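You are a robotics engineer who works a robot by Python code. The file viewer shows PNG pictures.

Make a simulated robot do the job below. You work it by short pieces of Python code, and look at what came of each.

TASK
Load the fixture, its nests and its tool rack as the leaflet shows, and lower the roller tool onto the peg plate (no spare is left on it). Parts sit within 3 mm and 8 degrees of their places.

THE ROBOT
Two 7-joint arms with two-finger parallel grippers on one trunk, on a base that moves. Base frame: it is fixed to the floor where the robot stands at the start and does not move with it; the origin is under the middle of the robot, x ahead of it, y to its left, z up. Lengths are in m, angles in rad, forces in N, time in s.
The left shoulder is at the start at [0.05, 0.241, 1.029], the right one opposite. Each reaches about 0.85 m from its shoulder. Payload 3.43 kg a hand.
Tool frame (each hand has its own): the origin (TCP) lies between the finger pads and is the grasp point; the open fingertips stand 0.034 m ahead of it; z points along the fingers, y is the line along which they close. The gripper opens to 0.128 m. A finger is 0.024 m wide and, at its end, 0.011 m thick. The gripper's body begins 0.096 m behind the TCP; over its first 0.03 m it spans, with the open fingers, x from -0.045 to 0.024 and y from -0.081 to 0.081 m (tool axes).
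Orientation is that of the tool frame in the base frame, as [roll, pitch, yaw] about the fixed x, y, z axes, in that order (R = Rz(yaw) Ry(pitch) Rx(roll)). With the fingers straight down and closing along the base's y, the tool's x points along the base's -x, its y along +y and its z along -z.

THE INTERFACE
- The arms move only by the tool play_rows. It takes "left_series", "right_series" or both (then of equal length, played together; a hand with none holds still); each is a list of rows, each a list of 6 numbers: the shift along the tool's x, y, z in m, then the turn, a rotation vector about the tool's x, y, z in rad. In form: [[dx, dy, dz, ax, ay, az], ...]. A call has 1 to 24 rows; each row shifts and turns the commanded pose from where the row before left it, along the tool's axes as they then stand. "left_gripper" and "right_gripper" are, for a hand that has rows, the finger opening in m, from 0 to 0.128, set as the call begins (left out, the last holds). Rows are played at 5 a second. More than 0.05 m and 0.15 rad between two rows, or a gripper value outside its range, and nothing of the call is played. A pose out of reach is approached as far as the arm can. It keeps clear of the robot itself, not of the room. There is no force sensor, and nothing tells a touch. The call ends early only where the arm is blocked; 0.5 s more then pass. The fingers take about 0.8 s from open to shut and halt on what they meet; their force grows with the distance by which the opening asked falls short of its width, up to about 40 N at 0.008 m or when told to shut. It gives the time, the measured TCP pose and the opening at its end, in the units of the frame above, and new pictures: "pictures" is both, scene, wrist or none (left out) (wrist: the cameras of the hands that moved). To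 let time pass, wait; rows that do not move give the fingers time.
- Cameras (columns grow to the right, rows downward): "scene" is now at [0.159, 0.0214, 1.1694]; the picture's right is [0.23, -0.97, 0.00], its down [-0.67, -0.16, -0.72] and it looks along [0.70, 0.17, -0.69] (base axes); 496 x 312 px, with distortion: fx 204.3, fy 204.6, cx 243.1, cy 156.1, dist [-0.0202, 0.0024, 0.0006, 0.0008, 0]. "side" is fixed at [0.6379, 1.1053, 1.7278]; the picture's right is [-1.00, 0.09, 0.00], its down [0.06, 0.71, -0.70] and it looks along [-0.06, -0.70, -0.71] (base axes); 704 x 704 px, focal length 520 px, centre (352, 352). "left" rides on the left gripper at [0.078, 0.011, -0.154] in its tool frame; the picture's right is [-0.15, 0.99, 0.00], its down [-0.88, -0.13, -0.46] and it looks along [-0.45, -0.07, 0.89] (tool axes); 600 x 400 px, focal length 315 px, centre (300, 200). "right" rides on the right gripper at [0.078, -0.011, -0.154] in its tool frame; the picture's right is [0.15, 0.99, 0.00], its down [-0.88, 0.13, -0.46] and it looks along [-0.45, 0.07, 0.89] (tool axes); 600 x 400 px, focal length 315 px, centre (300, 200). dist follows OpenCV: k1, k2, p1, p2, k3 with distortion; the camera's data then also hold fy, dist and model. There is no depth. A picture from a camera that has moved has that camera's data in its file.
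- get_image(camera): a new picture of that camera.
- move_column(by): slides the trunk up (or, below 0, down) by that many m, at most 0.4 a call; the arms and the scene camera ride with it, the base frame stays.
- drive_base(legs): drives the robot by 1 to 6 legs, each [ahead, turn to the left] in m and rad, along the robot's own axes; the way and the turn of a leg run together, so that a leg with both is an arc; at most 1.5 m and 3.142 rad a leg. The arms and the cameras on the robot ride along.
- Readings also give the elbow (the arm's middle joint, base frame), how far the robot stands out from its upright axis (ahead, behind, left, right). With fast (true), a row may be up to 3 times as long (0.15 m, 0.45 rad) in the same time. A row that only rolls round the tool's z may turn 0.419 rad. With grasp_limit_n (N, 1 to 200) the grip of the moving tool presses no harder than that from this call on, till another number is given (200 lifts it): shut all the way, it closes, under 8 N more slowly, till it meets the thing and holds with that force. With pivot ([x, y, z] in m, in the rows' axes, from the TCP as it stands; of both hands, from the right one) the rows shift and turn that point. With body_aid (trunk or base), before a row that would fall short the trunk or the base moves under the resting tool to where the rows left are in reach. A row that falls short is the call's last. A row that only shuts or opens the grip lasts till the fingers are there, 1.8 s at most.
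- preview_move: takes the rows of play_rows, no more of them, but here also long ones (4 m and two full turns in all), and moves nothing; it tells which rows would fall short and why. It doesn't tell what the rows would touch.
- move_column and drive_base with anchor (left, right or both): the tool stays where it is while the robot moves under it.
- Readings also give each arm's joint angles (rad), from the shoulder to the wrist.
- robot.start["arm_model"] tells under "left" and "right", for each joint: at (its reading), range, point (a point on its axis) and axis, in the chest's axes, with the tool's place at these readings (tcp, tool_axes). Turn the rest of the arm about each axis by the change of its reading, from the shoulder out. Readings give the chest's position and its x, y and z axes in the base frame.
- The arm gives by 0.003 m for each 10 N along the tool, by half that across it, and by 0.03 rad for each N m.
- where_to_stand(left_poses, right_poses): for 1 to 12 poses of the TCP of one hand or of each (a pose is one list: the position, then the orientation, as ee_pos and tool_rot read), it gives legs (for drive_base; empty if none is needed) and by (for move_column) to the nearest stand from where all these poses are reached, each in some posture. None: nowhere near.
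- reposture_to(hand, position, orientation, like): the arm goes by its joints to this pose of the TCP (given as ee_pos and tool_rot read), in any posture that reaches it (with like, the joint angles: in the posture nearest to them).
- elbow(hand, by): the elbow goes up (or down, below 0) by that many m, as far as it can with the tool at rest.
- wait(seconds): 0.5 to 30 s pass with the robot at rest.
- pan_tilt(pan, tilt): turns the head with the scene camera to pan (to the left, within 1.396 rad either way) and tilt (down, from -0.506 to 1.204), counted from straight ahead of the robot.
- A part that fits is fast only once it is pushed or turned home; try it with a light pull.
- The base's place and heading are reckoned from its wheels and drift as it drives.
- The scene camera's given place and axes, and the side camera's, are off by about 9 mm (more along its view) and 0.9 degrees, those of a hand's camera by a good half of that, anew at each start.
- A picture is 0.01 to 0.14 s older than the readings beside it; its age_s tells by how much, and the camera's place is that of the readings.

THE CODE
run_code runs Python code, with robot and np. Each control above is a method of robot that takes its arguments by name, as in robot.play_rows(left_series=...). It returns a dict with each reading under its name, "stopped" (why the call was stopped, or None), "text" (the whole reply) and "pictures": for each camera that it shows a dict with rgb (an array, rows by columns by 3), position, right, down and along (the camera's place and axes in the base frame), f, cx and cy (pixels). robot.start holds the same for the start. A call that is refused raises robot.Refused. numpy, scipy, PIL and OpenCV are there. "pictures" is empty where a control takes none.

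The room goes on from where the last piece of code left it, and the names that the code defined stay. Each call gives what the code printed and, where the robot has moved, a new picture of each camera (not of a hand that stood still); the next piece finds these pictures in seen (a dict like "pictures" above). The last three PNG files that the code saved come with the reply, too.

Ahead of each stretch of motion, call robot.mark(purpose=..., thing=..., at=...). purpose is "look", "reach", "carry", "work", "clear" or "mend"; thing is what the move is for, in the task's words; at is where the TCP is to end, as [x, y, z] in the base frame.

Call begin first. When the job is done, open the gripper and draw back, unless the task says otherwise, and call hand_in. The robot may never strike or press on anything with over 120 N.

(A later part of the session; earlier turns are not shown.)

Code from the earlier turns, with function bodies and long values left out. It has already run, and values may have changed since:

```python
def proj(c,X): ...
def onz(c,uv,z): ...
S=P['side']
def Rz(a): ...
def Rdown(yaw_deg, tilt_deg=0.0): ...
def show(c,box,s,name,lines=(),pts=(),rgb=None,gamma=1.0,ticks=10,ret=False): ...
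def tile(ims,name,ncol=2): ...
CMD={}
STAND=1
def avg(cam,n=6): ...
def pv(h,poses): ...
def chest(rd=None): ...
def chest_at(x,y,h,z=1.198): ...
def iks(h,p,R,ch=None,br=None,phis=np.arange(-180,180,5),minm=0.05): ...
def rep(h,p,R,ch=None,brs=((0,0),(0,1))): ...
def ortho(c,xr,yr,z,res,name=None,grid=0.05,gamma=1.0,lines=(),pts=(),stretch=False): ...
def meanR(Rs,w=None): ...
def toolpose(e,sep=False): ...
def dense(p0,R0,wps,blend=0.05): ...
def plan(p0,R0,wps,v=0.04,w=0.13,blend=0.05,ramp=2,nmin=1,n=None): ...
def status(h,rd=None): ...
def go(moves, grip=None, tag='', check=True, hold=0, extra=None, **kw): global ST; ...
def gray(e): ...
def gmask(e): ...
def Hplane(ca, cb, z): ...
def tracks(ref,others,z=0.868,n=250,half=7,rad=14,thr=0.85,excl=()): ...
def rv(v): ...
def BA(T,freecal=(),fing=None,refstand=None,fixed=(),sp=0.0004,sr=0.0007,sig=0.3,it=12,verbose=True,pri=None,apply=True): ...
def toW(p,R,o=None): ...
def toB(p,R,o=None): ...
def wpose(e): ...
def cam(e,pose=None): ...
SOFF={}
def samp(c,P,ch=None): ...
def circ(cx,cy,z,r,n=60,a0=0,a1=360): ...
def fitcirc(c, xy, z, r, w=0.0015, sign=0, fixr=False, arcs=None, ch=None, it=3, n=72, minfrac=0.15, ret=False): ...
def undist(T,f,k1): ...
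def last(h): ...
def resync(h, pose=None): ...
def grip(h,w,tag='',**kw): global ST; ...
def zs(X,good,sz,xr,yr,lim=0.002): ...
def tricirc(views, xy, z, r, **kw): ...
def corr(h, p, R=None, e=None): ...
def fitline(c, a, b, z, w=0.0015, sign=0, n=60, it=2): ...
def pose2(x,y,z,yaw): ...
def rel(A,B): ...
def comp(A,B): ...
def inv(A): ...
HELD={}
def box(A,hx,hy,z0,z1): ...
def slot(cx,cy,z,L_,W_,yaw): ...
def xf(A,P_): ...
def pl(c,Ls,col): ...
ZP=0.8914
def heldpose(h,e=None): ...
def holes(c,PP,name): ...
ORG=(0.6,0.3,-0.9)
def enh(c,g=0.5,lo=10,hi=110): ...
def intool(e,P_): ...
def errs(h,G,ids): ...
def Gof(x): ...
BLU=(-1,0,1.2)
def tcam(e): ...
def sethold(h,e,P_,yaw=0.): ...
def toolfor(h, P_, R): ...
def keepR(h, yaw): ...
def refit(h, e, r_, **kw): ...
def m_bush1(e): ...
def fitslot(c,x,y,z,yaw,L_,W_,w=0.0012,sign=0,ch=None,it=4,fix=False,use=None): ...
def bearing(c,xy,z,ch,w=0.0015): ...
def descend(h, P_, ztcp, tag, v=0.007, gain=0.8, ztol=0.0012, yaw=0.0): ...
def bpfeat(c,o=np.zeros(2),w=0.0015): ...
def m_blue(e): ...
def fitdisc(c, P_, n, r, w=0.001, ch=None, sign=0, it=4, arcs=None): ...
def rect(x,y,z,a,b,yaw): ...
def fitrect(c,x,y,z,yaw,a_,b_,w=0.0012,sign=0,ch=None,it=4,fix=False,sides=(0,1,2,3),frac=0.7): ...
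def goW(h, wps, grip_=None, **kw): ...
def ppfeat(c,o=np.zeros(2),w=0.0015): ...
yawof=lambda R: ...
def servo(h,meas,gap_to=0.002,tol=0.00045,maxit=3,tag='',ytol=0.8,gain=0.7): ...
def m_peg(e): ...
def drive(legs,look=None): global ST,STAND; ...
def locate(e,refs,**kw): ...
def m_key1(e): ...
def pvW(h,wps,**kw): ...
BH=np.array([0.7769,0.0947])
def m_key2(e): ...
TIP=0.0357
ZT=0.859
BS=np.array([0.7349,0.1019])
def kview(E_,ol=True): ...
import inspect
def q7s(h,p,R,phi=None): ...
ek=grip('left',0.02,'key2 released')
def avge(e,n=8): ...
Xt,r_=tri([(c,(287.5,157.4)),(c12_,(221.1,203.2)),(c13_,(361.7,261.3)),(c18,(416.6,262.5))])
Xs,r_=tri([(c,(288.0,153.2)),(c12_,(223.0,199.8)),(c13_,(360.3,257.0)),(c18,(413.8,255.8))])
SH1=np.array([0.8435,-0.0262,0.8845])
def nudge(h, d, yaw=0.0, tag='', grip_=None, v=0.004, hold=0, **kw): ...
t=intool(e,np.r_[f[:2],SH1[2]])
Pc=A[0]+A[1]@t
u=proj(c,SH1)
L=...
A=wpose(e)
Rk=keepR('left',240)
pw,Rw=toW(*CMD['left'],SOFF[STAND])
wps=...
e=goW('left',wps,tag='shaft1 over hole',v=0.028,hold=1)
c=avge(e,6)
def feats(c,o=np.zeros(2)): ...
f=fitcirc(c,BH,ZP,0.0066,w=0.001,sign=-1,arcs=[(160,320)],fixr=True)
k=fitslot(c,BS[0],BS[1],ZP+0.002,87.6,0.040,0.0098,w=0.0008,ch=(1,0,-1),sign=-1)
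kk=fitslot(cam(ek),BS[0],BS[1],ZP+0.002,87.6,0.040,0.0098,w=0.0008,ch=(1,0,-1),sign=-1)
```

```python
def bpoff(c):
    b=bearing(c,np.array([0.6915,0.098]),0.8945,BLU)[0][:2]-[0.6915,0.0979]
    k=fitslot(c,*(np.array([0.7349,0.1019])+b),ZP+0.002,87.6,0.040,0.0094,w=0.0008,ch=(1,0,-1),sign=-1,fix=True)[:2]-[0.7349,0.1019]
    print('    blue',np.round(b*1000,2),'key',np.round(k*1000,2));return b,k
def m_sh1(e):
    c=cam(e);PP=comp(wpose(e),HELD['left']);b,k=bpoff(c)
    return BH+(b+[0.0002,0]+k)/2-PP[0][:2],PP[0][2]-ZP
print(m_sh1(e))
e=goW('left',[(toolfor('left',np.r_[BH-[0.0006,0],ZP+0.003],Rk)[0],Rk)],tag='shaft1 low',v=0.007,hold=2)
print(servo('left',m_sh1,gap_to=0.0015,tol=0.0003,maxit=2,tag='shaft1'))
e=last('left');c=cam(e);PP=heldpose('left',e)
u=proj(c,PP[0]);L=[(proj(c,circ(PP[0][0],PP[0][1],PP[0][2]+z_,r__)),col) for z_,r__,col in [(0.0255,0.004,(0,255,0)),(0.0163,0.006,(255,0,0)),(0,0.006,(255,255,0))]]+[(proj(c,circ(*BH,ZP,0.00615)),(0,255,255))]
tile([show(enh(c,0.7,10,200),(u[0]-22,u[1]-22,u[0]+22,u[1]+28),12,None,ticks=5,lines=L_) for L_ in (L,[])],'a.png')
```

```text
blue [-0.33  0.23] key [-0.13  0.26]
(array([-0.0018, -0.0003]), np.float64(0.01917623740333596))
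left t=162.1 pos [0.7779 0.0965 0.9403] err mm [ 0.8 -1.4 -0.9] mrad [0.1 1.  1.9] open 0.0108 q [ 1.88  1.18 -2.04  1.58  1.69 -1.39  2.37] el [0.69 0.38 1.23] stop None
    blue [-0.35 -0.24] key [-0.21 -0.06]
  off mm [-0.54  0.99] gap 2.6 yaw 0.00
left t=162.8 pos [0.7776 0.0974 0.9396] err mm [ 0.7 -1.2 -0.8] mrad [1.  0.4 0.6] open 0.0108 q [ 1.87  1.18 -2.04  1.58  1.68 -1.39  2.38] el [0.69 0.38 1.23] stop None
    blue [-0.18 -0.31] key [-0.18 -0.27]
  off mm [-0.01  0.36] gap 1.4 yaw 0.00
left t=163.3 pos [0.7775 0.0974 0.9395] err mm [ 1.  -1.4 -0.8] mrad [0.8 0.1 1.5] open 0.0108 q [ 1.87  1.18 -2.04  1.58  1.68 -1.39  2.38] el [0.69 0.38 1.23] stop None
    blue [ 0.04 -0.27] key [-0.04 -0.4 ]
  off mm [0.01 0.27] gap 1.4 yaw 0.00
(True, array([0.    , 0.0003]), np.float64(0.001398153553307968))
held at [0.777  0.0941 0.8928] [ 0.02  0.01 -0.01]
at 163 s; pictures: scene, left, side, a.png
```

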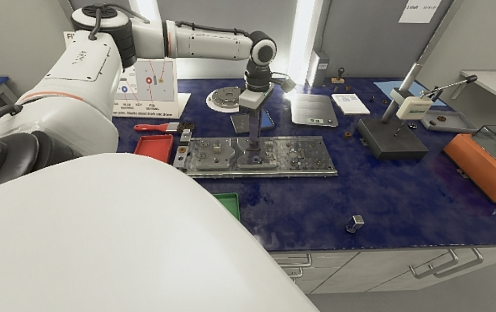

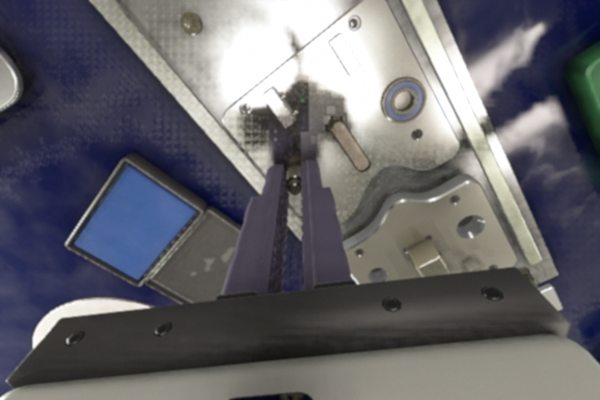

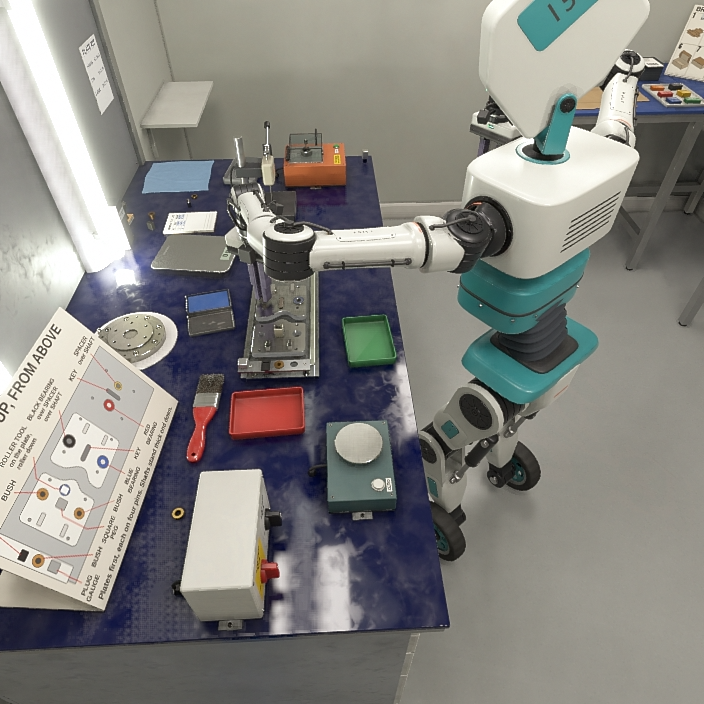

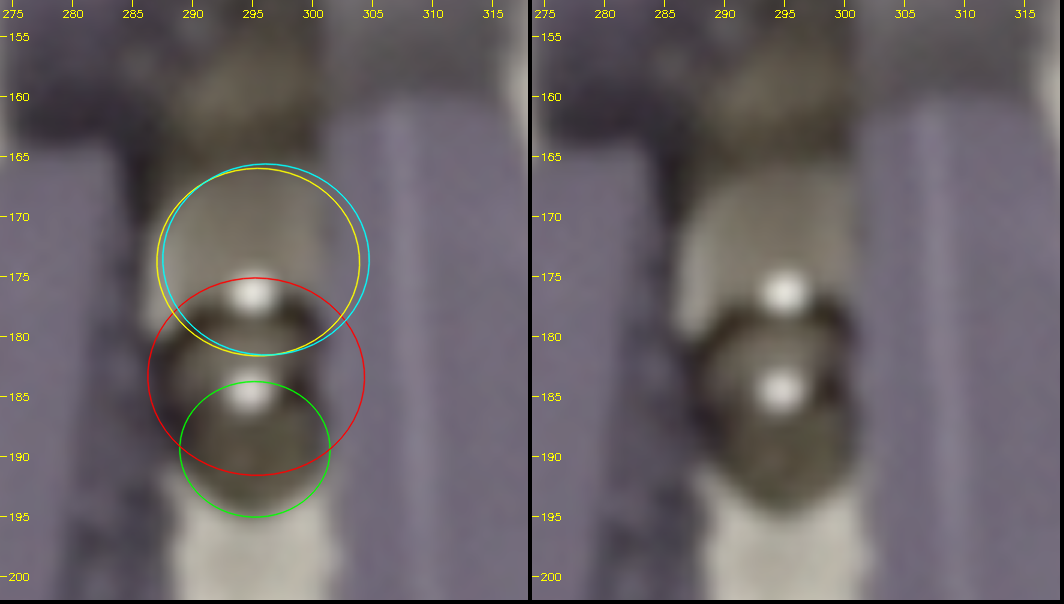

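```python
e=nudge('left',[0,0.0003,-0.0055],tag='shaft1 in',v=0.002,hold=1)
print(m_sh1(e));c=cam(e);PP=heldpose('left',e)
u=proj(c,PP[0]);L=[(proj(c,circ(PP[0][0],PP[0][1],PP[0][2]+z_,r__)),col) for z_,r__,col in [(0.0255,0.004,(0,255,0)),(0.0163,0.006,(255,0,0)),(0,0.006,(255,255,0))]]+[(proj(c,circ(*BH,ZP,0.00615)),(0,255,255))]
tile([show(enh(c,0.7,10,200),(u[0]-22,u[1]-22,u[0]+22,u[1]+28),12,None,ticks=5,lines=L_) for L_ in (L,[])],'a.png')
```

```text
left t=165.4 pos [0.7778 0.0988 0.9347] err mm [ 1.  -0.  -0.2] mrad [-3.8  0.4  1.3] open 0.0108 q [ 1.86  1.19 -2.04  1.59  1.68 -1.37  2.37] el [0.69 0.38 1.23] stop None
    blue [-0.11  0.21] key [-0.1   0.37]
(array([ 0.    , -0.0007]), np.float64(-0.0035224100146039605))
held at [0.7769 0.0957 0.8879] [-0.24  0.05 -0.01]
at 165 s; pictures: scene, left, side, a.png
```

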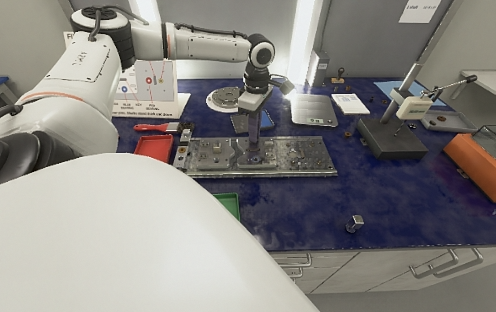

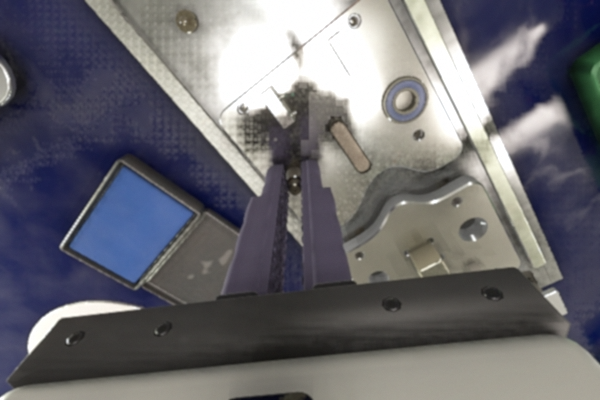

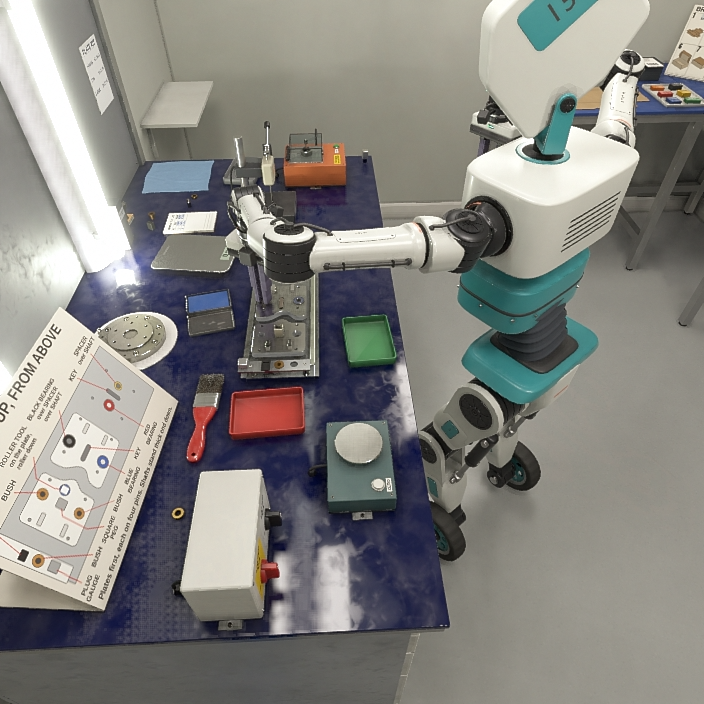

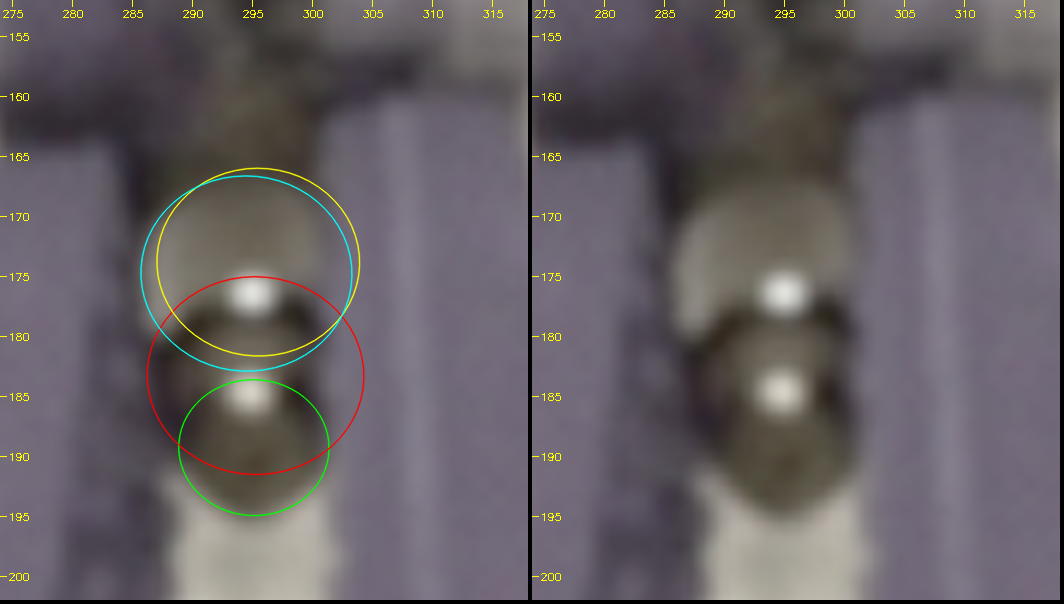

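```python
e=nudge('left',[0,-0.0005,-0.0052],tag='shaft1 in 2',v=0.002,hold=1)
print(m_sh1(e));c=cam(e);PP=heldpose('left',e)
u=proj(c,PP[0]);L=[(proj(c,circ(PP[0][0],PP[0][1],PP[0][2]+z_,r__)),col) for z_,r__,col in [(0.0255,0.004,(0,255,0)),(0.0163,0.006,(255,0,0)),(0,0.006,(255,255,0))]]+[(proj(c,circ(*BH,ZP,0.00615)),(0,255,255))]
tile([show(enh(c,0.7,10,200),(u[0]-22,u[1]-22,u[0]+22,u[1]+28),12,None,ticks=5,lines=L_) for L_ in (L,[])],'a.png')
```

```text
left t=166.6 pos [0.7776 0.0987 0.9305] err mm [0.7 0.3 0.9] mrad [-0.8 -0.3  2. ] open 0.0108 q [ 1.85  1.18 -2.04  1.58  1.68 -1.37  2.38] el [0.69 0.38 1.23] stop None
    blue [-0.14  0.13] key [-0.24  0.1 ]
(array([ 0.    , -0.0008]), np.float64(-0.007498195582156586))
held at [0.7768 0.0956 0.8839] [-0.06  0.    0.03]
at 167 s; pictures: scene, left, side, a.png
```

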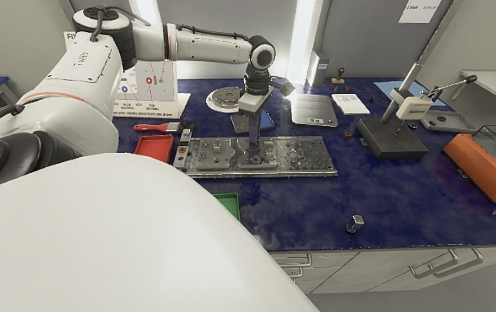

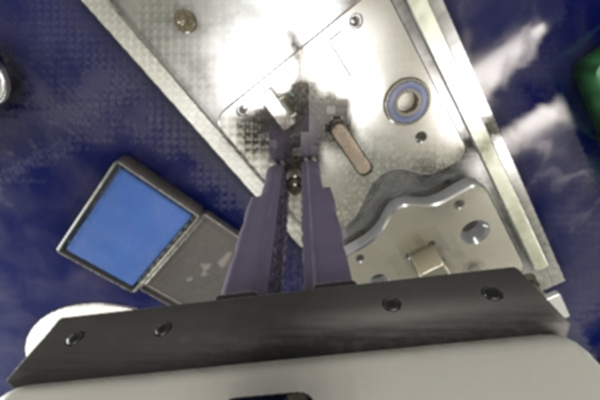

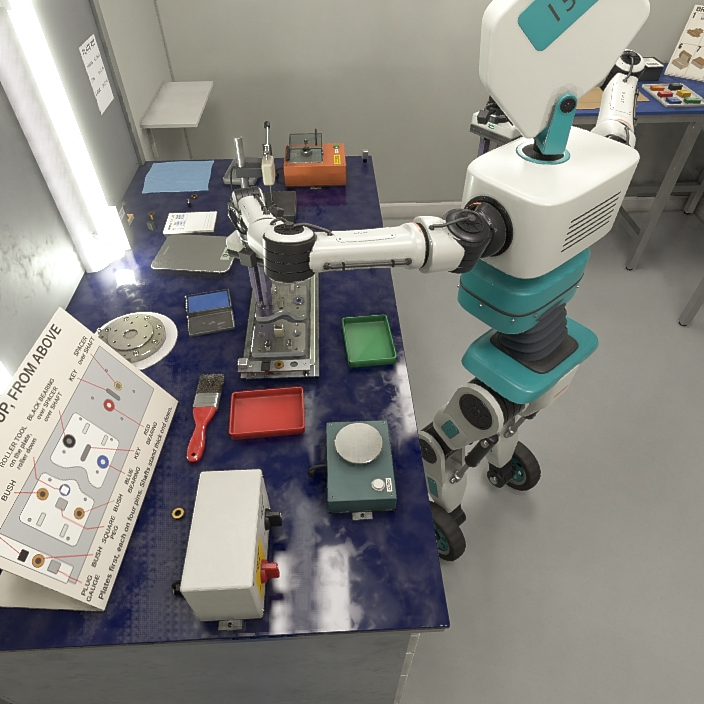

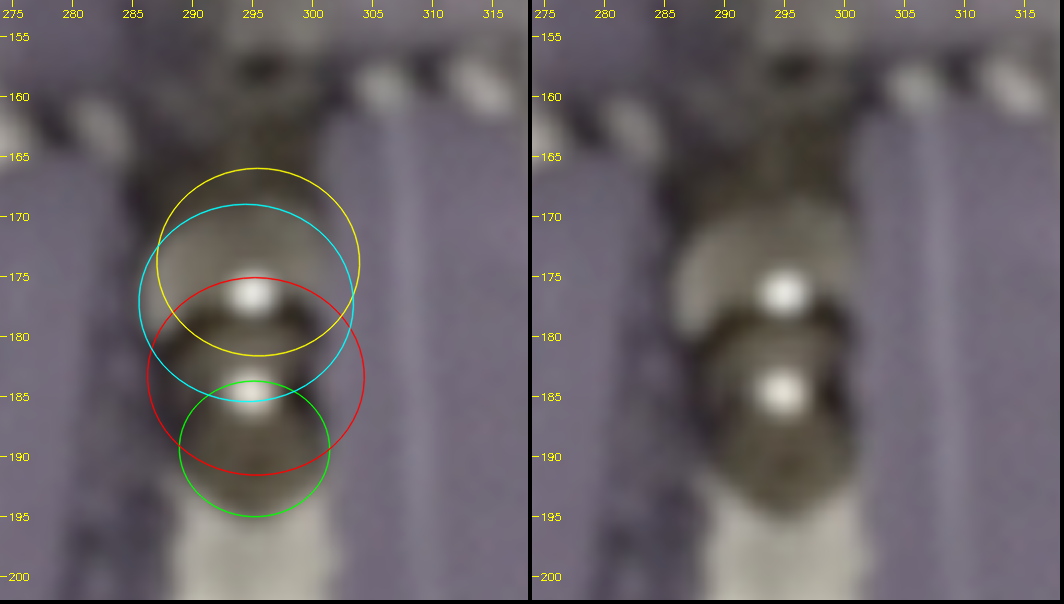

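```python
SP1=np.array([0.915,0.631,0.8635])
Rs=Rdown(210,8)
pg=np.r_[SP1[:2],ZT+0.002]-Rs[:,2]*TIP
print(rep('left',*toB(pg,Rs)),rep('left',*toB(pg+[0,0,0.05],Rs)))
pw,Rw=toW(*CMD['left'],SOFF[STAND])
wps=[(pw+[0,0,0.07],Rw,0.04),(np.array([0.86,0.55,1.0]),Rdown(212,7),0.04),(pg-Rs[:,2]*0.055,Rs)]
t=pvW('left',wps);print(t)
print(pvW('left',wps+[(pg,Rs)]))
```

```text
d=0.584 az=  85 (0, 0) -180..-20 100..175 | (0, 1) -145..-30 100..145 d=0.580 az=  85 (0, 0) -180..-20 110..175 | (0, 1) -150..-30 110..150
every row is in reach
every row is in reach
at 167 s; pictures: scene, side
```

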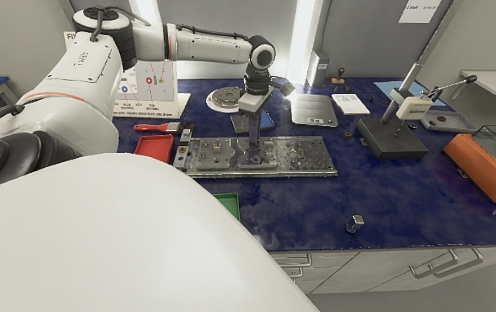

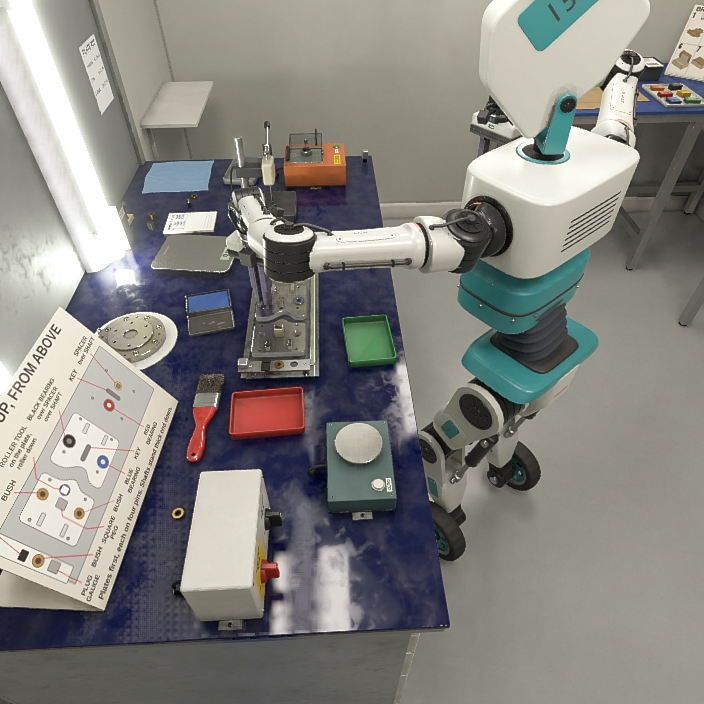

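```python
robot.mark(purpose='clear',thing='first shaft',at=list(CMD['left'][0]+[0,0,0.06]))
esr=grip('left',0.024,'shaft1 released');c=avge(esr,6)
PP=comp(wpose(esr),HELD['left'])
u=proj(c,PP[0]);L=[(proj(c,circ(PP[0][0],PP[0][1],PP[0][2]+z_,r__)),col) for z_,r__,col in [(0.0255,0.004,(0,255,0)),(0.0163,0.006,(255,0,0))]]+[(proj(c,circ(*BH,ZP,0.00615)),(0,255,255))]
tile([show(enh(c,0.7,10,200),(u[0]-22,u[1]-22,u[0]+22,u[1]+28),12,None,ticks=5,lines=L_) for L_ in (L,[])],'b.png')
robot.mark(purpose='reach',thing='first spacer',at=list(toB(pg,Rs)[0]))
e=goW('left',wps,0.034,tag='over spacer1',v=0.04)
c=avge(e,6)
show(c,(0,0,600,400),2,'a.png',ticks=50)
```

```text
left t=167.6 pos [0.7782 0.0988 0.9297] err mm [ 1.1 -0.3 -0.2] mrad [-0.  -0.5  0.3] open 0.0236 q [ 1.85  1.18 -2.04  1.58  1.68 -1.36  2.38] el [0.69 0.38 1.23] stop None
left t=171.6 pos [0.903  0.6281 0.9496] err mm [ 1.2 -2.  -1.4] mrad [-1.4  5.9 -1. ] open 0.0335 q [ 1.92  1.91 -1.7   0.85  1.3  -1.52  0.42] el [0.58 0.56 1.17] stop None
at 172 s; pictures: scene, left, side, b.png, a.png
```

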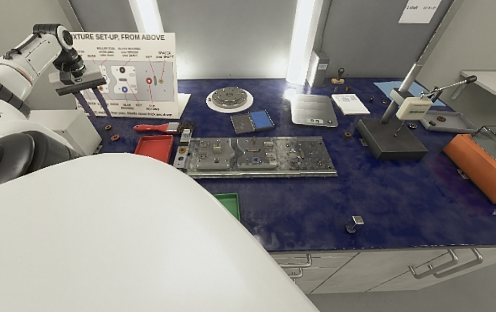

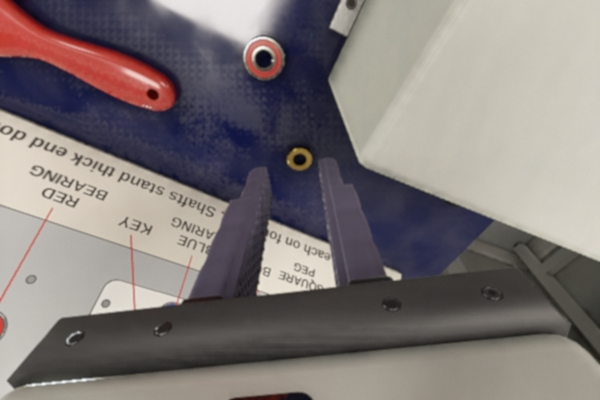

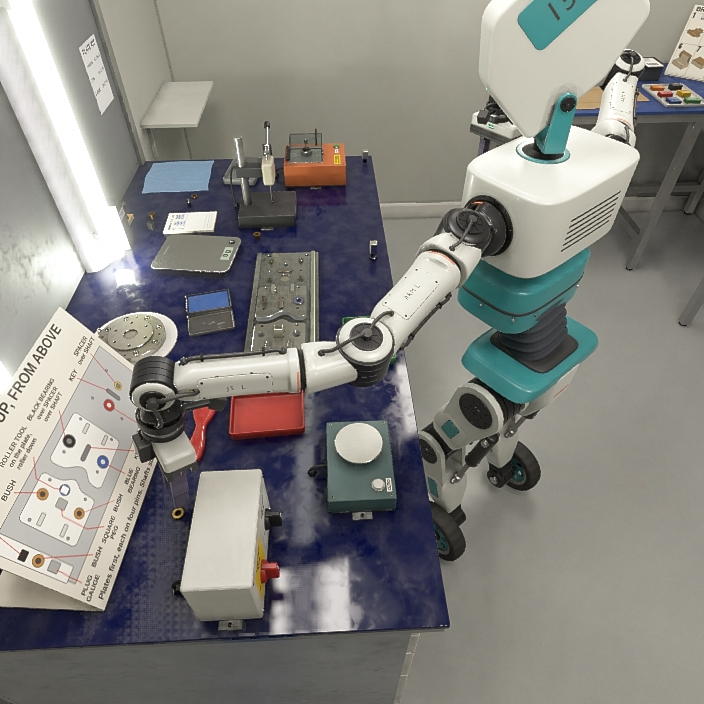

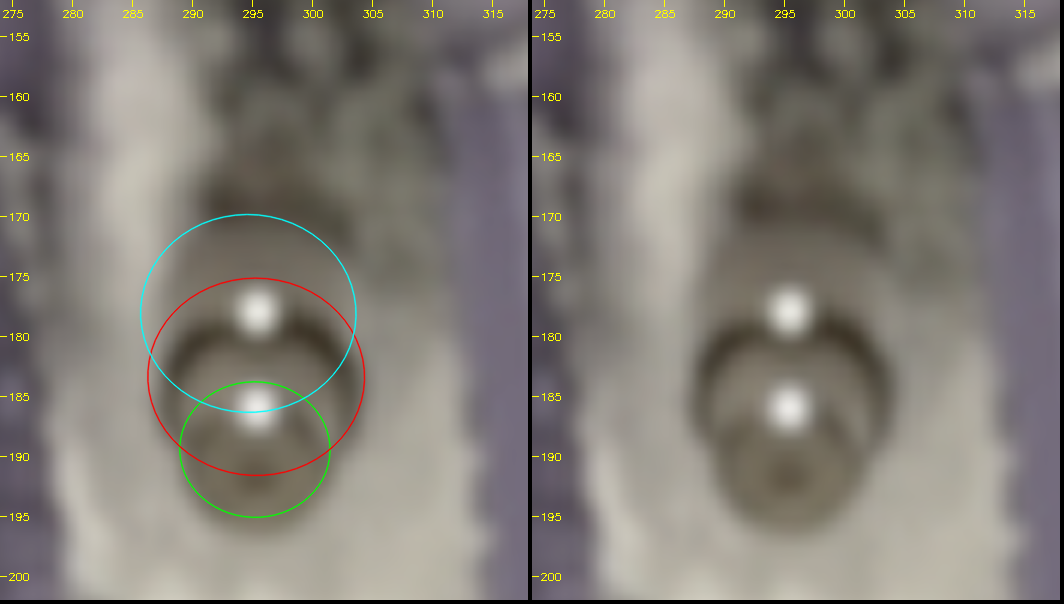

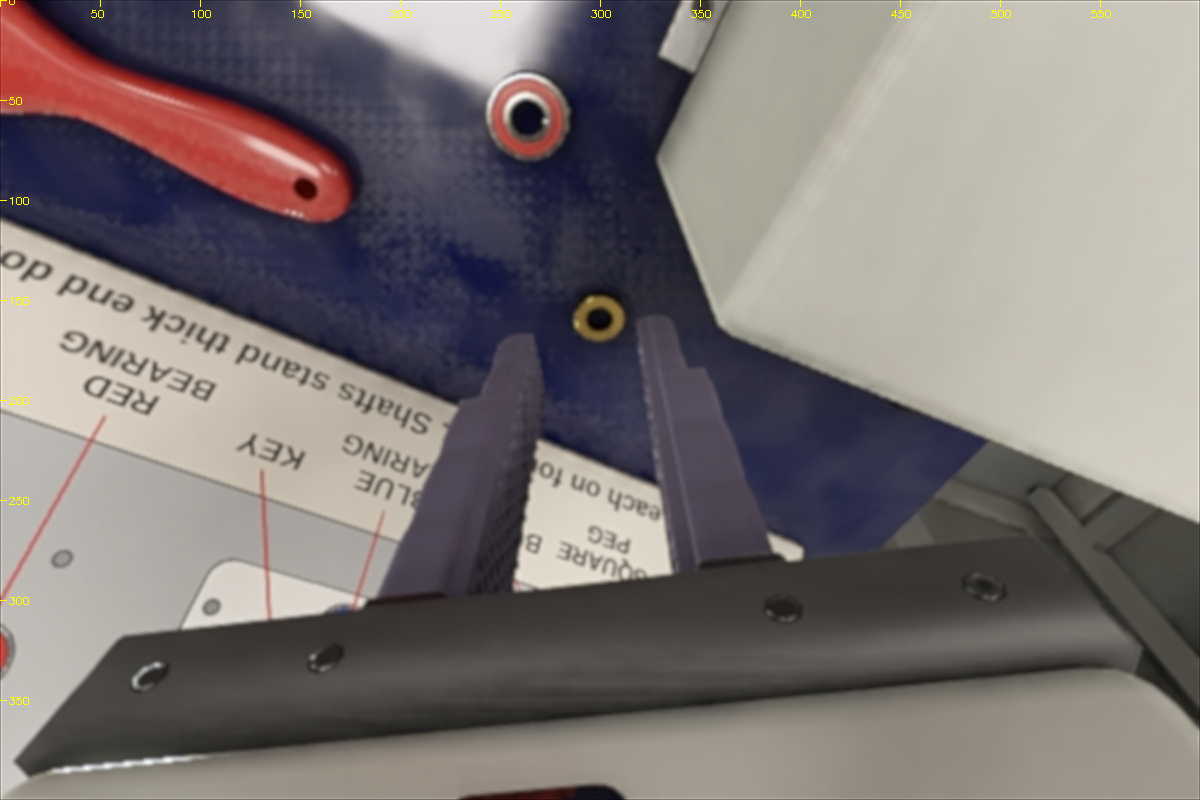

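```python
eS=e
p0=onz(c,(299.5,159),0.862);print(p0)
for z in (0.861,0.863):
    o=fitcirc(c,onz(c,(299.5,159),z)[:2],z,0.0105,w=0.0015,ch=ORG,sign=-1);i_=fitcirc(c,o[:2],z,0.0058,w=0.0015,ch=ORG,sign=1);print(z,o,i_)
RED=(1,-.5,-.5)
b=bearing(c,onz(c,(264,58),0.866)[:2],0.866,RED);print(b)
sc=avg('side',8)
tile([show(c,(279,139,320,180),13,None,ticks=5),show(sc,(166,501,190,525),22,None,ticks=5)],'a.png')
print(onz(c,(329,80),ZT),onz(c,(360,163),0.97),onz(c,(450,5),0.97),onz(c,(600,255),0.97))
```

```text
[0.9196 0.6329 0.862 ]
0.861 [0.9203 0.6332 0.0108 0.0002] [0.9204 0.6334 0.0049 0.0001]
0.863 [0.9194 0.6328 0.0107 0.0002] [0.9194 0.633  0.0049 0.0001]
(array([0.8555, 0.5813, 0.0121, 0.0001]), array([0.8555, 0.5813, 0.014 , 0.0001]))
[0.853  0.6299 0.859 ] [0.86   0.6368 0.97  ] [0.7932 0.637  0.97  ] [0.8636 0.7969 0.97  ]
at 172 s; pictures: a.png
```

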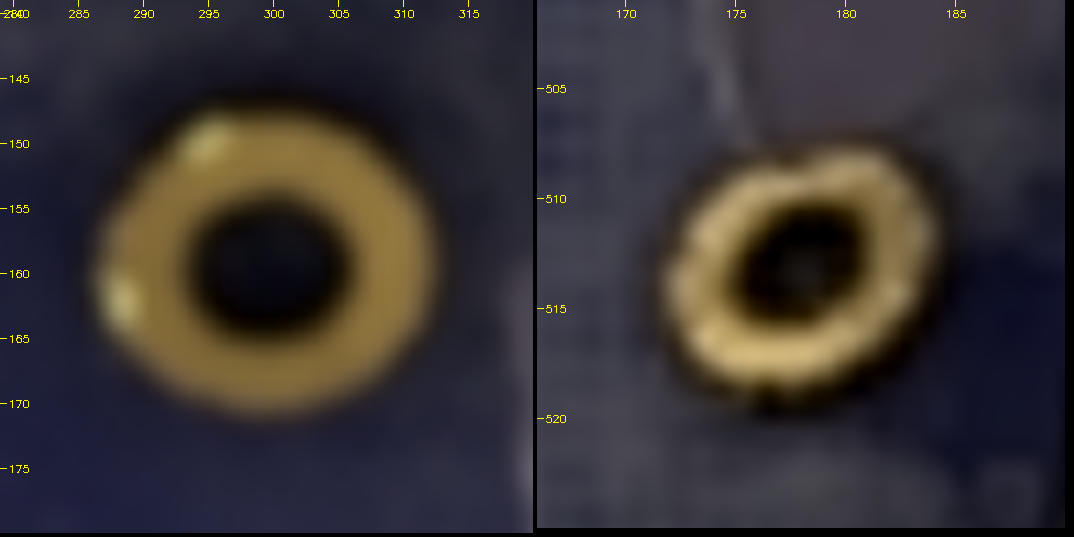

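```python
print(c['position'])
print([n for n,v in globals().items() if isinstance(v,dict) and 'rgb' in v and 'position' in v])
print(S['position'],sc['position'])
tile([show(S,(180,455,280,635),5,None,ticks=20),show(c,(300,0,480,220),4,None,ticks=20)],'a.png')
for z in (0.96,0.97,0.98,0.99): print(z,onz(c,(360,163),z),onz(S,(199,470.5),z))
```

```text
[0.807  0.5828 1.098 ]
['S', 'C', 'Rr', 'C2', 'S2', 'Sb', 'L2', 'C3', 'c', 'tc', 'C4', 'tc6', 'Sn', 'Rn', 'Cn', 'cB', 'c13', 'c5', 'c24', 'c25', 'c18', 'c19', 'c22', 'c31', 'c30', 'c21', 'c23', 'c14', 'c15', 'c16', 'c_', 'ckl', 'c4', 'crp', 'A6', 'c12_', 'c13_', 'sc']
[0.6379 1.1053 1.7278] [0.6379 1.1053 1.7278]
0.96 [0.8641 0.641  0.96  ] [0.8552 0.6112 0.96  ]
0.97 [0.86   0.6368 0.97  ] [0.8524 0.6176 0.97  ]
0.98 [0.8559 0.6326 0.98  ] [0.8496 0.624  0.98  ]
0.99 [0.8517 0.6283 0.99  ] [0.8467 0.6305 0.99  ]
at 172 s; pictures: a.png
```

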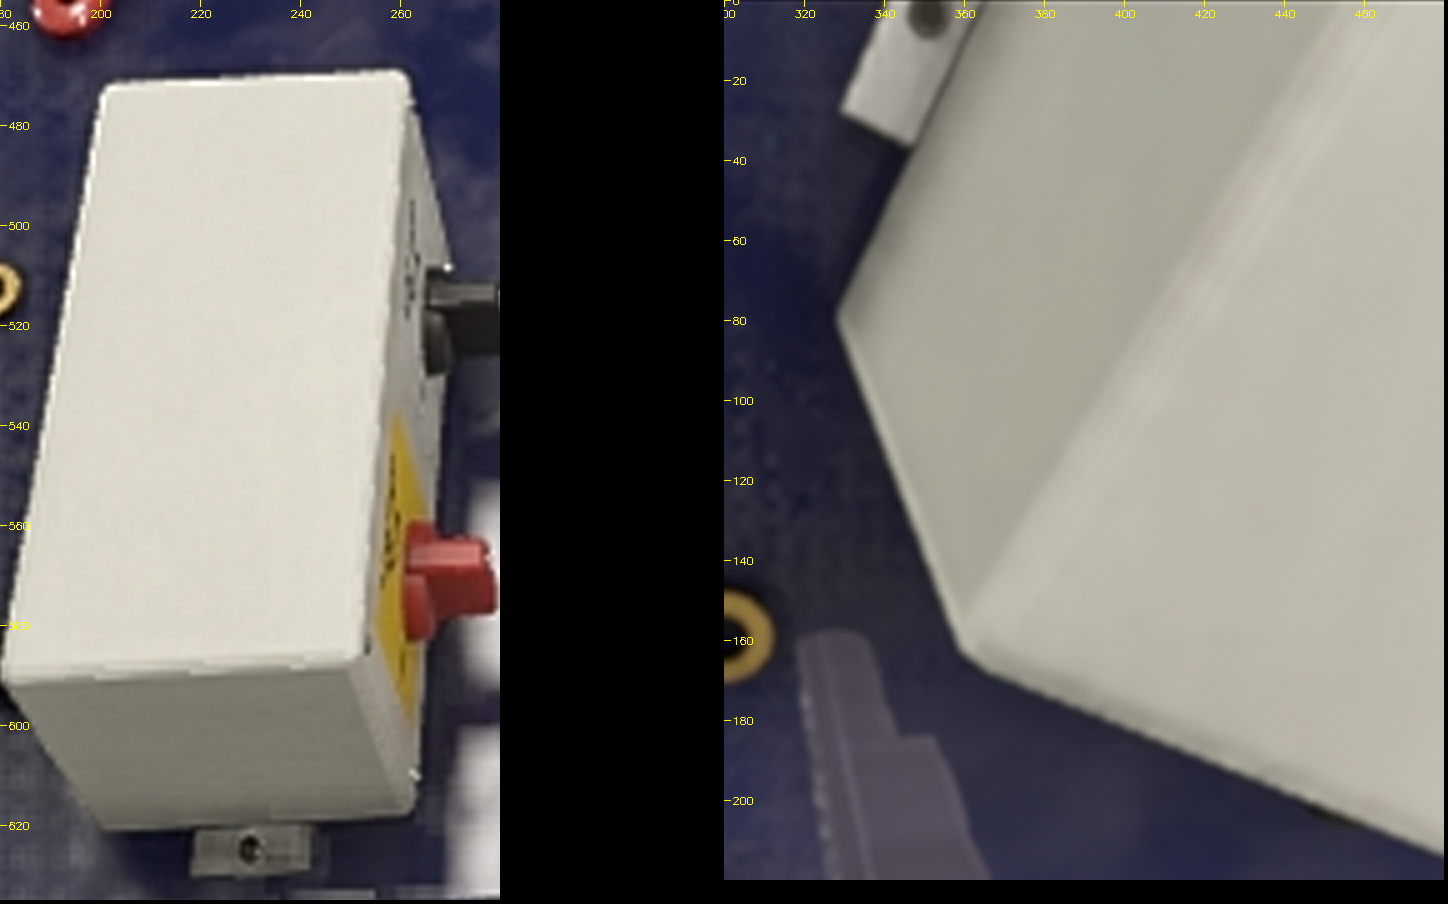

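```python
def height(c_,ub,ut,zb=ZT):
    B=onz(c_,ub,zb);zs=np.linspace(0.9,1.05,301);d=[np.linalg.norm(onz(c_,ut,z)[:2]-B[:2]) for z in zs];return B,zs[np.argmin(d)],min(d)
for n in ['S','S2','Sb','Sn']:
    c_=globals()[n];print(n,c_['position'],height(c_,(200.5,620.7),(181.3,591.5)),height(c_,(262.5,617.5),(251,588)),onz(c_,(177.7,513.2),0.863))
print(height(c,(328,80),(359,163)))
print(onz(c,(345,36),ZT),onz(c,(329,28),ZT))
```

```text
S [0.6379 1.1053 1.7278] (array([0.8494, 0.8174, 0.859 ]), np.float64(0.9825), np.float64(0.0010008764455168536)) (array([0.7536, 0.821 , 0.859 ]), np.float64(0.982), np.float64(0.0009378102872003813)) [0.9101 0.6341 0.863 ]
S2 [0.6379 1.1053 1.7278] (array([0.8494, 0.8174, 0.859 ]), np.float64(0.9825), np.float64(0.0010008764455168536)) (array([0.7536, 0.821 , 0.859 ]), np.float64(0.982), np.float64(0.0009378102872003813)) [0.9101 0.6341 0.863 ]
Sb [0.6379 1.1053 1.5582] (array([0.8081, 0.8736, 0.859 ]), np.float64(0.9585), np.float64(0.0008050568058513629)) (array([0.731 , 0.8765, 0.859 ]), np.float64(0.9580000000000001), np.float64(0.0007545634180920602)) [0.8567 0.7265 0.863 ]
Sn [0.6379 1.1054 1.7278] (array([0.8494, 0.8175, 0.859 ]), np.float64(0.9825), np.float64(0.0010008764455168536)) (array([0.7536, 0.8211, 0.859 ]), np.float64(0.982), np.float64(0.0009378102872003813)) [0.9101 0.6342 0.863 ]
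(array([0.8533, 0.6292, 0.859 ]), np.float64(0.9870000000000001), np.float64(0.00015276415855570343))
[0.8227 0.628  0.859 ] [0.8224 0.6158 0.859 ]
at 172 s; pictures: none, as the robot has not moved
```

```python
from scipy.ndimage import map_coordinates
def radial(c,xy,z,rs,arcs=(0,360),ch=(.3,.5,.2)):
    a=np.radians(np.arange(arcs[0],arcs[1],5.));P_=np.stack([xy[0]+rs[None]*np.cos(a)[:,None],xy[1]+rs[None]*np.sin(a)[:,None],np.full((len(a),len(rs)),z)],-1)
    lin=dict(c,rgb=((np.asarray(c['rgb'])/255.)**2.2*255).astype(np.float32))
    return samp(lin,P_,ch).mean(0)
rs=np.arange(0,0.014,0.0005)
print(np.c_[rs*1000,radial(c,(0.9196,0.633),0.8625,rs,(100,140)),radial(c,(0.9196,0.633),0.8625,rs,(280,320))].round(1).T)
rs=np.arange(0,0.016,0.0005)
print(np.c_[rs*1000,radial(c,(0.8555,0.5813),0.866,rs,(0,360))].round(1).T)
SP1=np.array([0.9196,0.6329,0.8625])
def body(p,R):
    return np.array([p+R@[x,y,-0.096] for x in(0.024,-0.045) for y in(0.081,-0.081)])
for yw,tl in [(186,8),(186,9),(190,8),(180,9)]:
    R_=Rdown(yw,tl);p=np.r_[SP1[:2],ZT+0.0015]-R_@[0.005,0,TIP];print(yw,tl,p,rep('left',*toB(p,R_)));print(body(p,R_))
```

```text
[[ 0.   0.5  1.   1.5  2.   2.5  3.   3.5  4.   4.5  5.   5.5  6.   6.5  7.   7.5  8.   8.5  9.   9.5 10.  10.5 11.  11.5 12.  12.5 13.  13.5]
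 [ 0.3  0.4  0.5  0.5  0.6  0.5  0.4  0.3  0.4  1.1  4.5 12.5 24.5 36.9 44.5 47.1 47.6 47.2 44.6 37.9 27.3 16.   7.7  3.7  2.6  2.8  3.1  3.4]
 [ 0.3  0.3  0.3  0.4  0.5  0.4  0.4  0.3  0.4  1.7  5.5 12.7 22.1 30.2 35.1 36.9 38.7 44.  51.9 56.4 50.3 34.7 18.2  7.5  3.1  2.2  2.3  2.6]]
[[ 0.   0.5  1.   1.5  2.   2.5  3.   3.5  4.   4.5  5.   5.5  6.   6.5  7.   7.5  8.   8.5  9.   9.5 10.  10.5 11.  11.5 12.  12.5 13.  13.5 14.
  14.5 15.  15.5]
 [ 0.6  0.6  0.6  0.6  0.6  0.6  0.7  0.6  0.6  0.9  3.3 12.2 33.3 63.7 88.7 94.6 81.6 61.6 49.6 48.9 52.7 54.9 53.1 48.1 48.8 64.8 83.  76.6 48.5
  28.4 26.4 30.5]]
186 8 [0.9196 0.6329 0.8965] d=0.595 az=  86 (0, 0) -180..-15 95..175 | (0, 1) -155..0 125..160
[[0.8742 0.7096 0.9883]
 [0.8911 0.5485 0.9883]
 [0.9421 0.7167 0.9979]
 [0.9591 0.5556 0.9979]]
186 9 [0.919  0.6328 0.8965] d=0.591 az=  87 (0, 0) -180..-15 95..175 | (0, 1) -155..0 130..160
[[0.872  0.7093 0.9876]
 [0.8889 0.5482 0.9876]
 [0.9398 0.7165 0.9984]
 [0.9567 0.5554 0.9984]]
190 8 [0.9196 0.6329 0.8965] d=0.594 az=  86 (0, 0) -180..-15 95..175 | (0, 1) -155..0 145..160
[[0.869  0.7062 0.9883]
 [0.8971 0.5467 0.9883]
 [0.9362 0.7181 0.9979]
 [0.9644 0.5585 0.9979]]
180 9 [0.919  0.6329 0.8965] d=0.593 az=  87 (0, 0) -180..-15 95..175 | (0, 1) -155..0 95..165
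[[0.8802 0.7139 0.9876]
 [0.8802 0.5519 0.9876]
 [0.9484 0.7139 0.9984]
 [0.9484 0.5519 0.9984]]
at 172 s; pictures: none, as the robot has not moved
```

```python
Rs=Rdown(186,8.5);pg=np.r_[SP1[:2],ZT+0.0025]-Rs@[0.005,0,TIP]
wps=[(pg+[-0.004,0,0.022],Rs,0.012),(pg,Rs)]
print(pvW('left',wps))
e=goW('left',wps,0.032,tag='at spacer1',v=0.015,w=0.1,hold=1)
c=avge(e,8);A=wpose(e);print(A[0],[ (A[0]+A[1]@[x,0,TIP])[2]-ZT for x in(0.012,0.005,0)])
def ring(c,xy,z,ch=ORG):
    o=fitcirc(c,xy,z,0.0106,w=0.002,ch=ch,sign=-1,fixr=True);o=fitcirc(c,o[:2],z,0.0106,w=0.001,ch=ch,sign=-1);i_=fitcirc(c,o[:2],z,0.0051,w=0.001,ch=ch,sign=1);return o,i_
o,i_=ring(c,SP1[:2],SP1[2]);print(o,i_,intool(e,np.r_[o[:2],SP1[2]]))
print(tricirc([c,cam(eS)],o[:2],SP1[2],0.0106,w=0.001,ch=ORG,sign=-1))
u=proj(c,SP1);show(enh(c,0.7,0,200),(u[0]-45,u[1]-35,u[0]+45,u[1]+35),12,'a.png',ticks=5)
```

```text
every row is in reach
left t=174.0 pos [0.9209 0.6373 0.8972] err mm [ 3.4 -0.3 -0.5] mrad [-4.5  5.4 -4. ] open 0.0316 q [ 2.08  1.82 -2.06  0.56  1.53 -1.33 -0.17] el [0.61 0.54 1.16] stop None
[0.9227 0.6326 0.8972] [np.float64(0.001208611459591169), np.float64(0.002201421812115245), np.float64(0.002910572063918093)]
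[0.9199 0.6331 0.0106 0.0003] [0.9203 0.632  0.0048 0.0002] [0.0077 0.0009 0.034 ]
(array([0.92  , 0.6331, 0.8621, 0.0107]), [array([-0.1, -0.2]), array([0. , 0.2])])
at 174 s; pictures: scene, left, side, a.png
```

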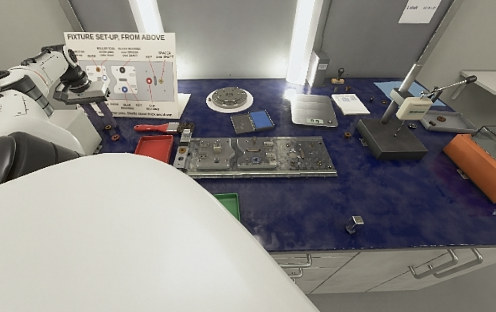

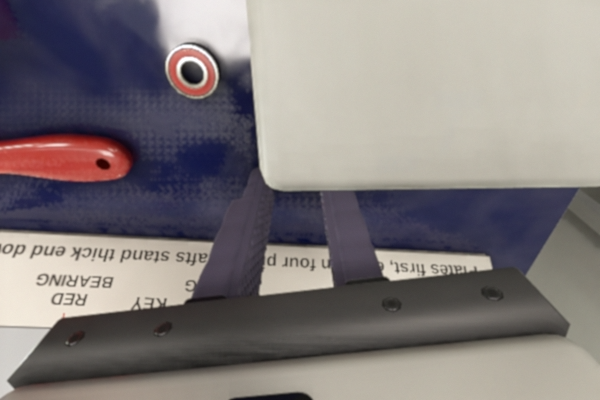

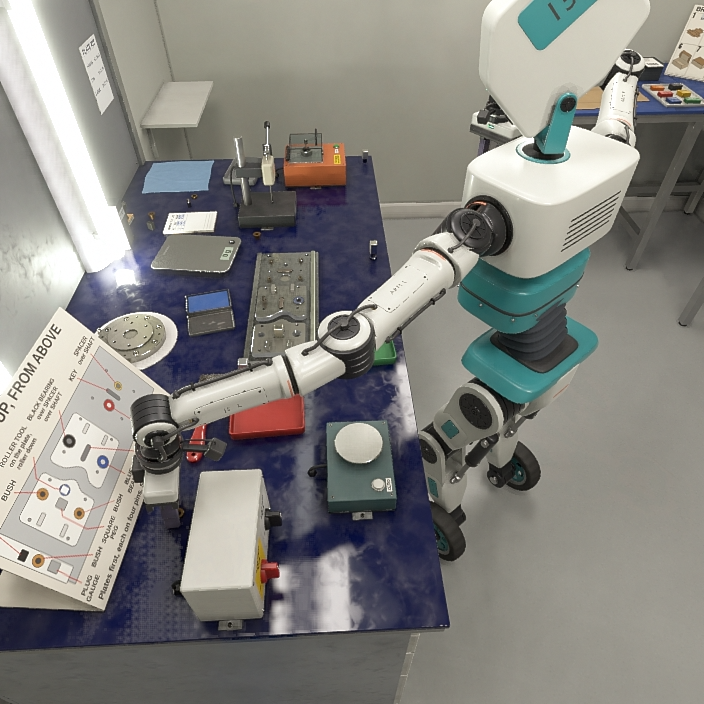

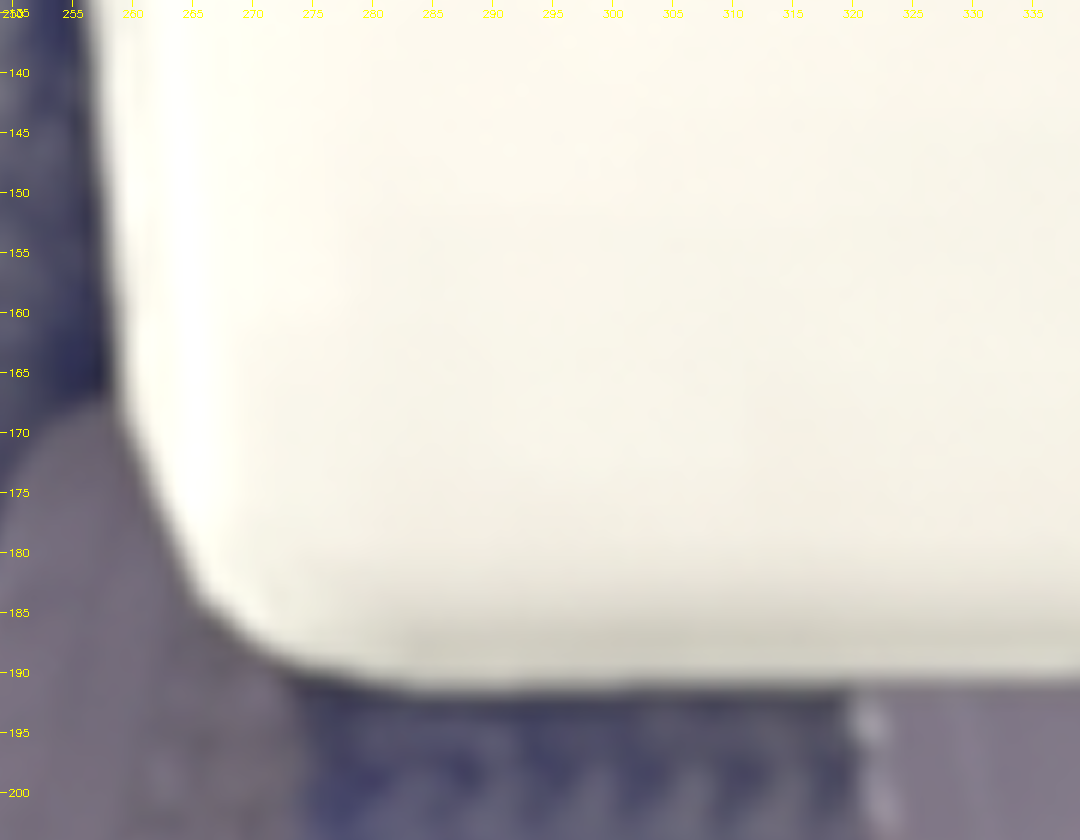

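```python
b2=bearing(c,(0.8555,0.5813),0.866,RED);print(b2)
print(tricirc([c,cam(eS)],(0.8555,0.5813),0.866,0.012,w=0.001,ch=RED,sign=-1))
print(intool(e,SP1+[*(b2[0][:2]-b[0][:2]),0]))
sc=avg('side',8);show(sc,(155,485,200,530),20,'a.png',ticks=5,gamma=0.7)
```

```text
(array([0.8558, 0.5812, 0.012 , 0.    ]), array([0.8557, 0.5813, 0.014 , 0.0001]))
(array([0.8556, 0.5813, 0.8663, 0.012 ]), [array([-0.1, -0.2]), array([-0. ,  0.2])])
[0.0077 0.0007 0.034 ]
at 174 s; pictures: a.png
```

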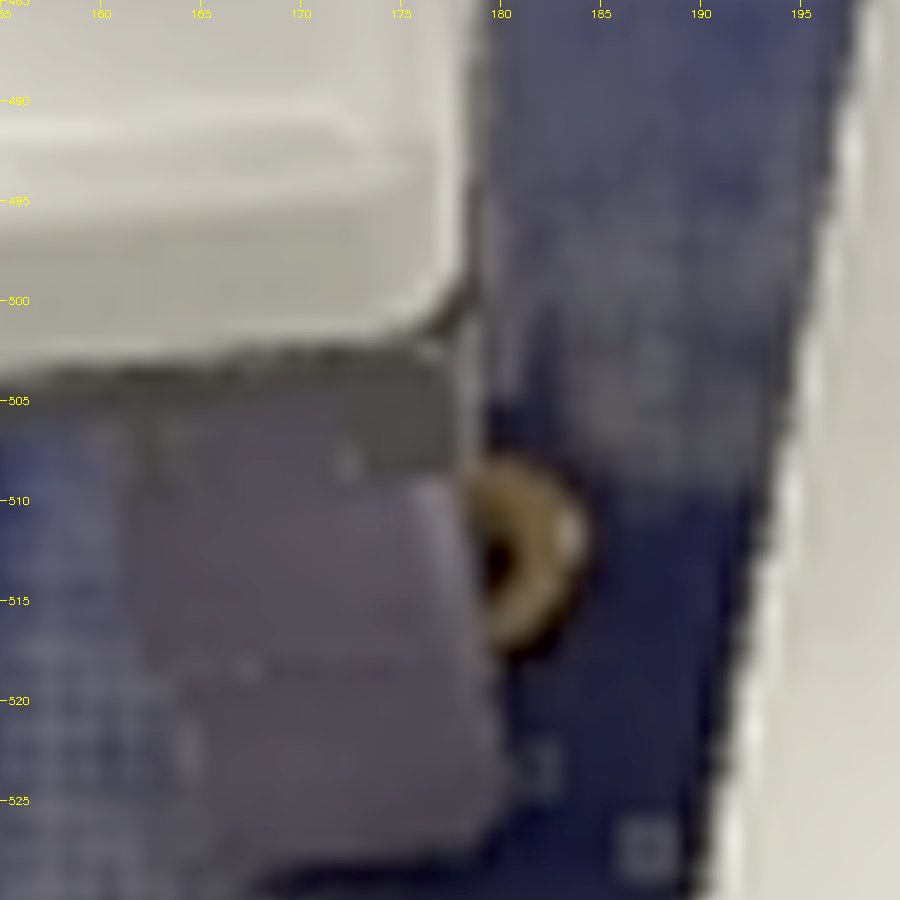

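```python
e=nudge('left',[-0.0012,0.0004,-0.0006],tag='spacer1 adj',hold=1)
A=wpose(e);c=cam(e);b2=bearing(c,(0.8555,0.5813),0.866,RED)
t=intool(e,SP1+[*(b2[0][:2]-b[0][:2]),0]);print(t,[ (A[0]+A[1]@[x,0,TIP])[2]-ZT for x in(0.012,0.005,0)])
if 0.002<t[0]<0.007 and (A[0]+A[1]@[t[0],0,TIP])[2]-ZT<0.002:
    e=grip('left',0.0,'spacer1 gripped',grasp_limit_n=20);A=wpose(e);print(A[0])
```

```text
left t=174.7 pos [0.919  0.638  0.8967] err mm [ 3.2 -0.2 -0.4] mrad [-4.3  5.6 -3.6] open 0.0316 q [ 2.08  1.82 -2.06  0.57  1.53 -1.33 -0.16] el [0.6  0.54 1.16] stop None
[0.0064 0.0001 0.0337] [np.float64(0.0006964999669940575), np.float64(0.0016875404470408917), np.float64(0.002395426504217202)]
left t=175.9 pos [0.9186 0.6381 0.8966] err mm [ 2.6 -0.4 -0.4] mrad [-4.2  5.3 -3.6] open 0.0187 q [ 2.07  1.83 -2.05  0.58  1.52 -1.33 -0.16] el [0.6  0.54 1.16] stop None
[0.9206 0.6333 0.8967]
at 176 s; pictures: scene, left, side
```

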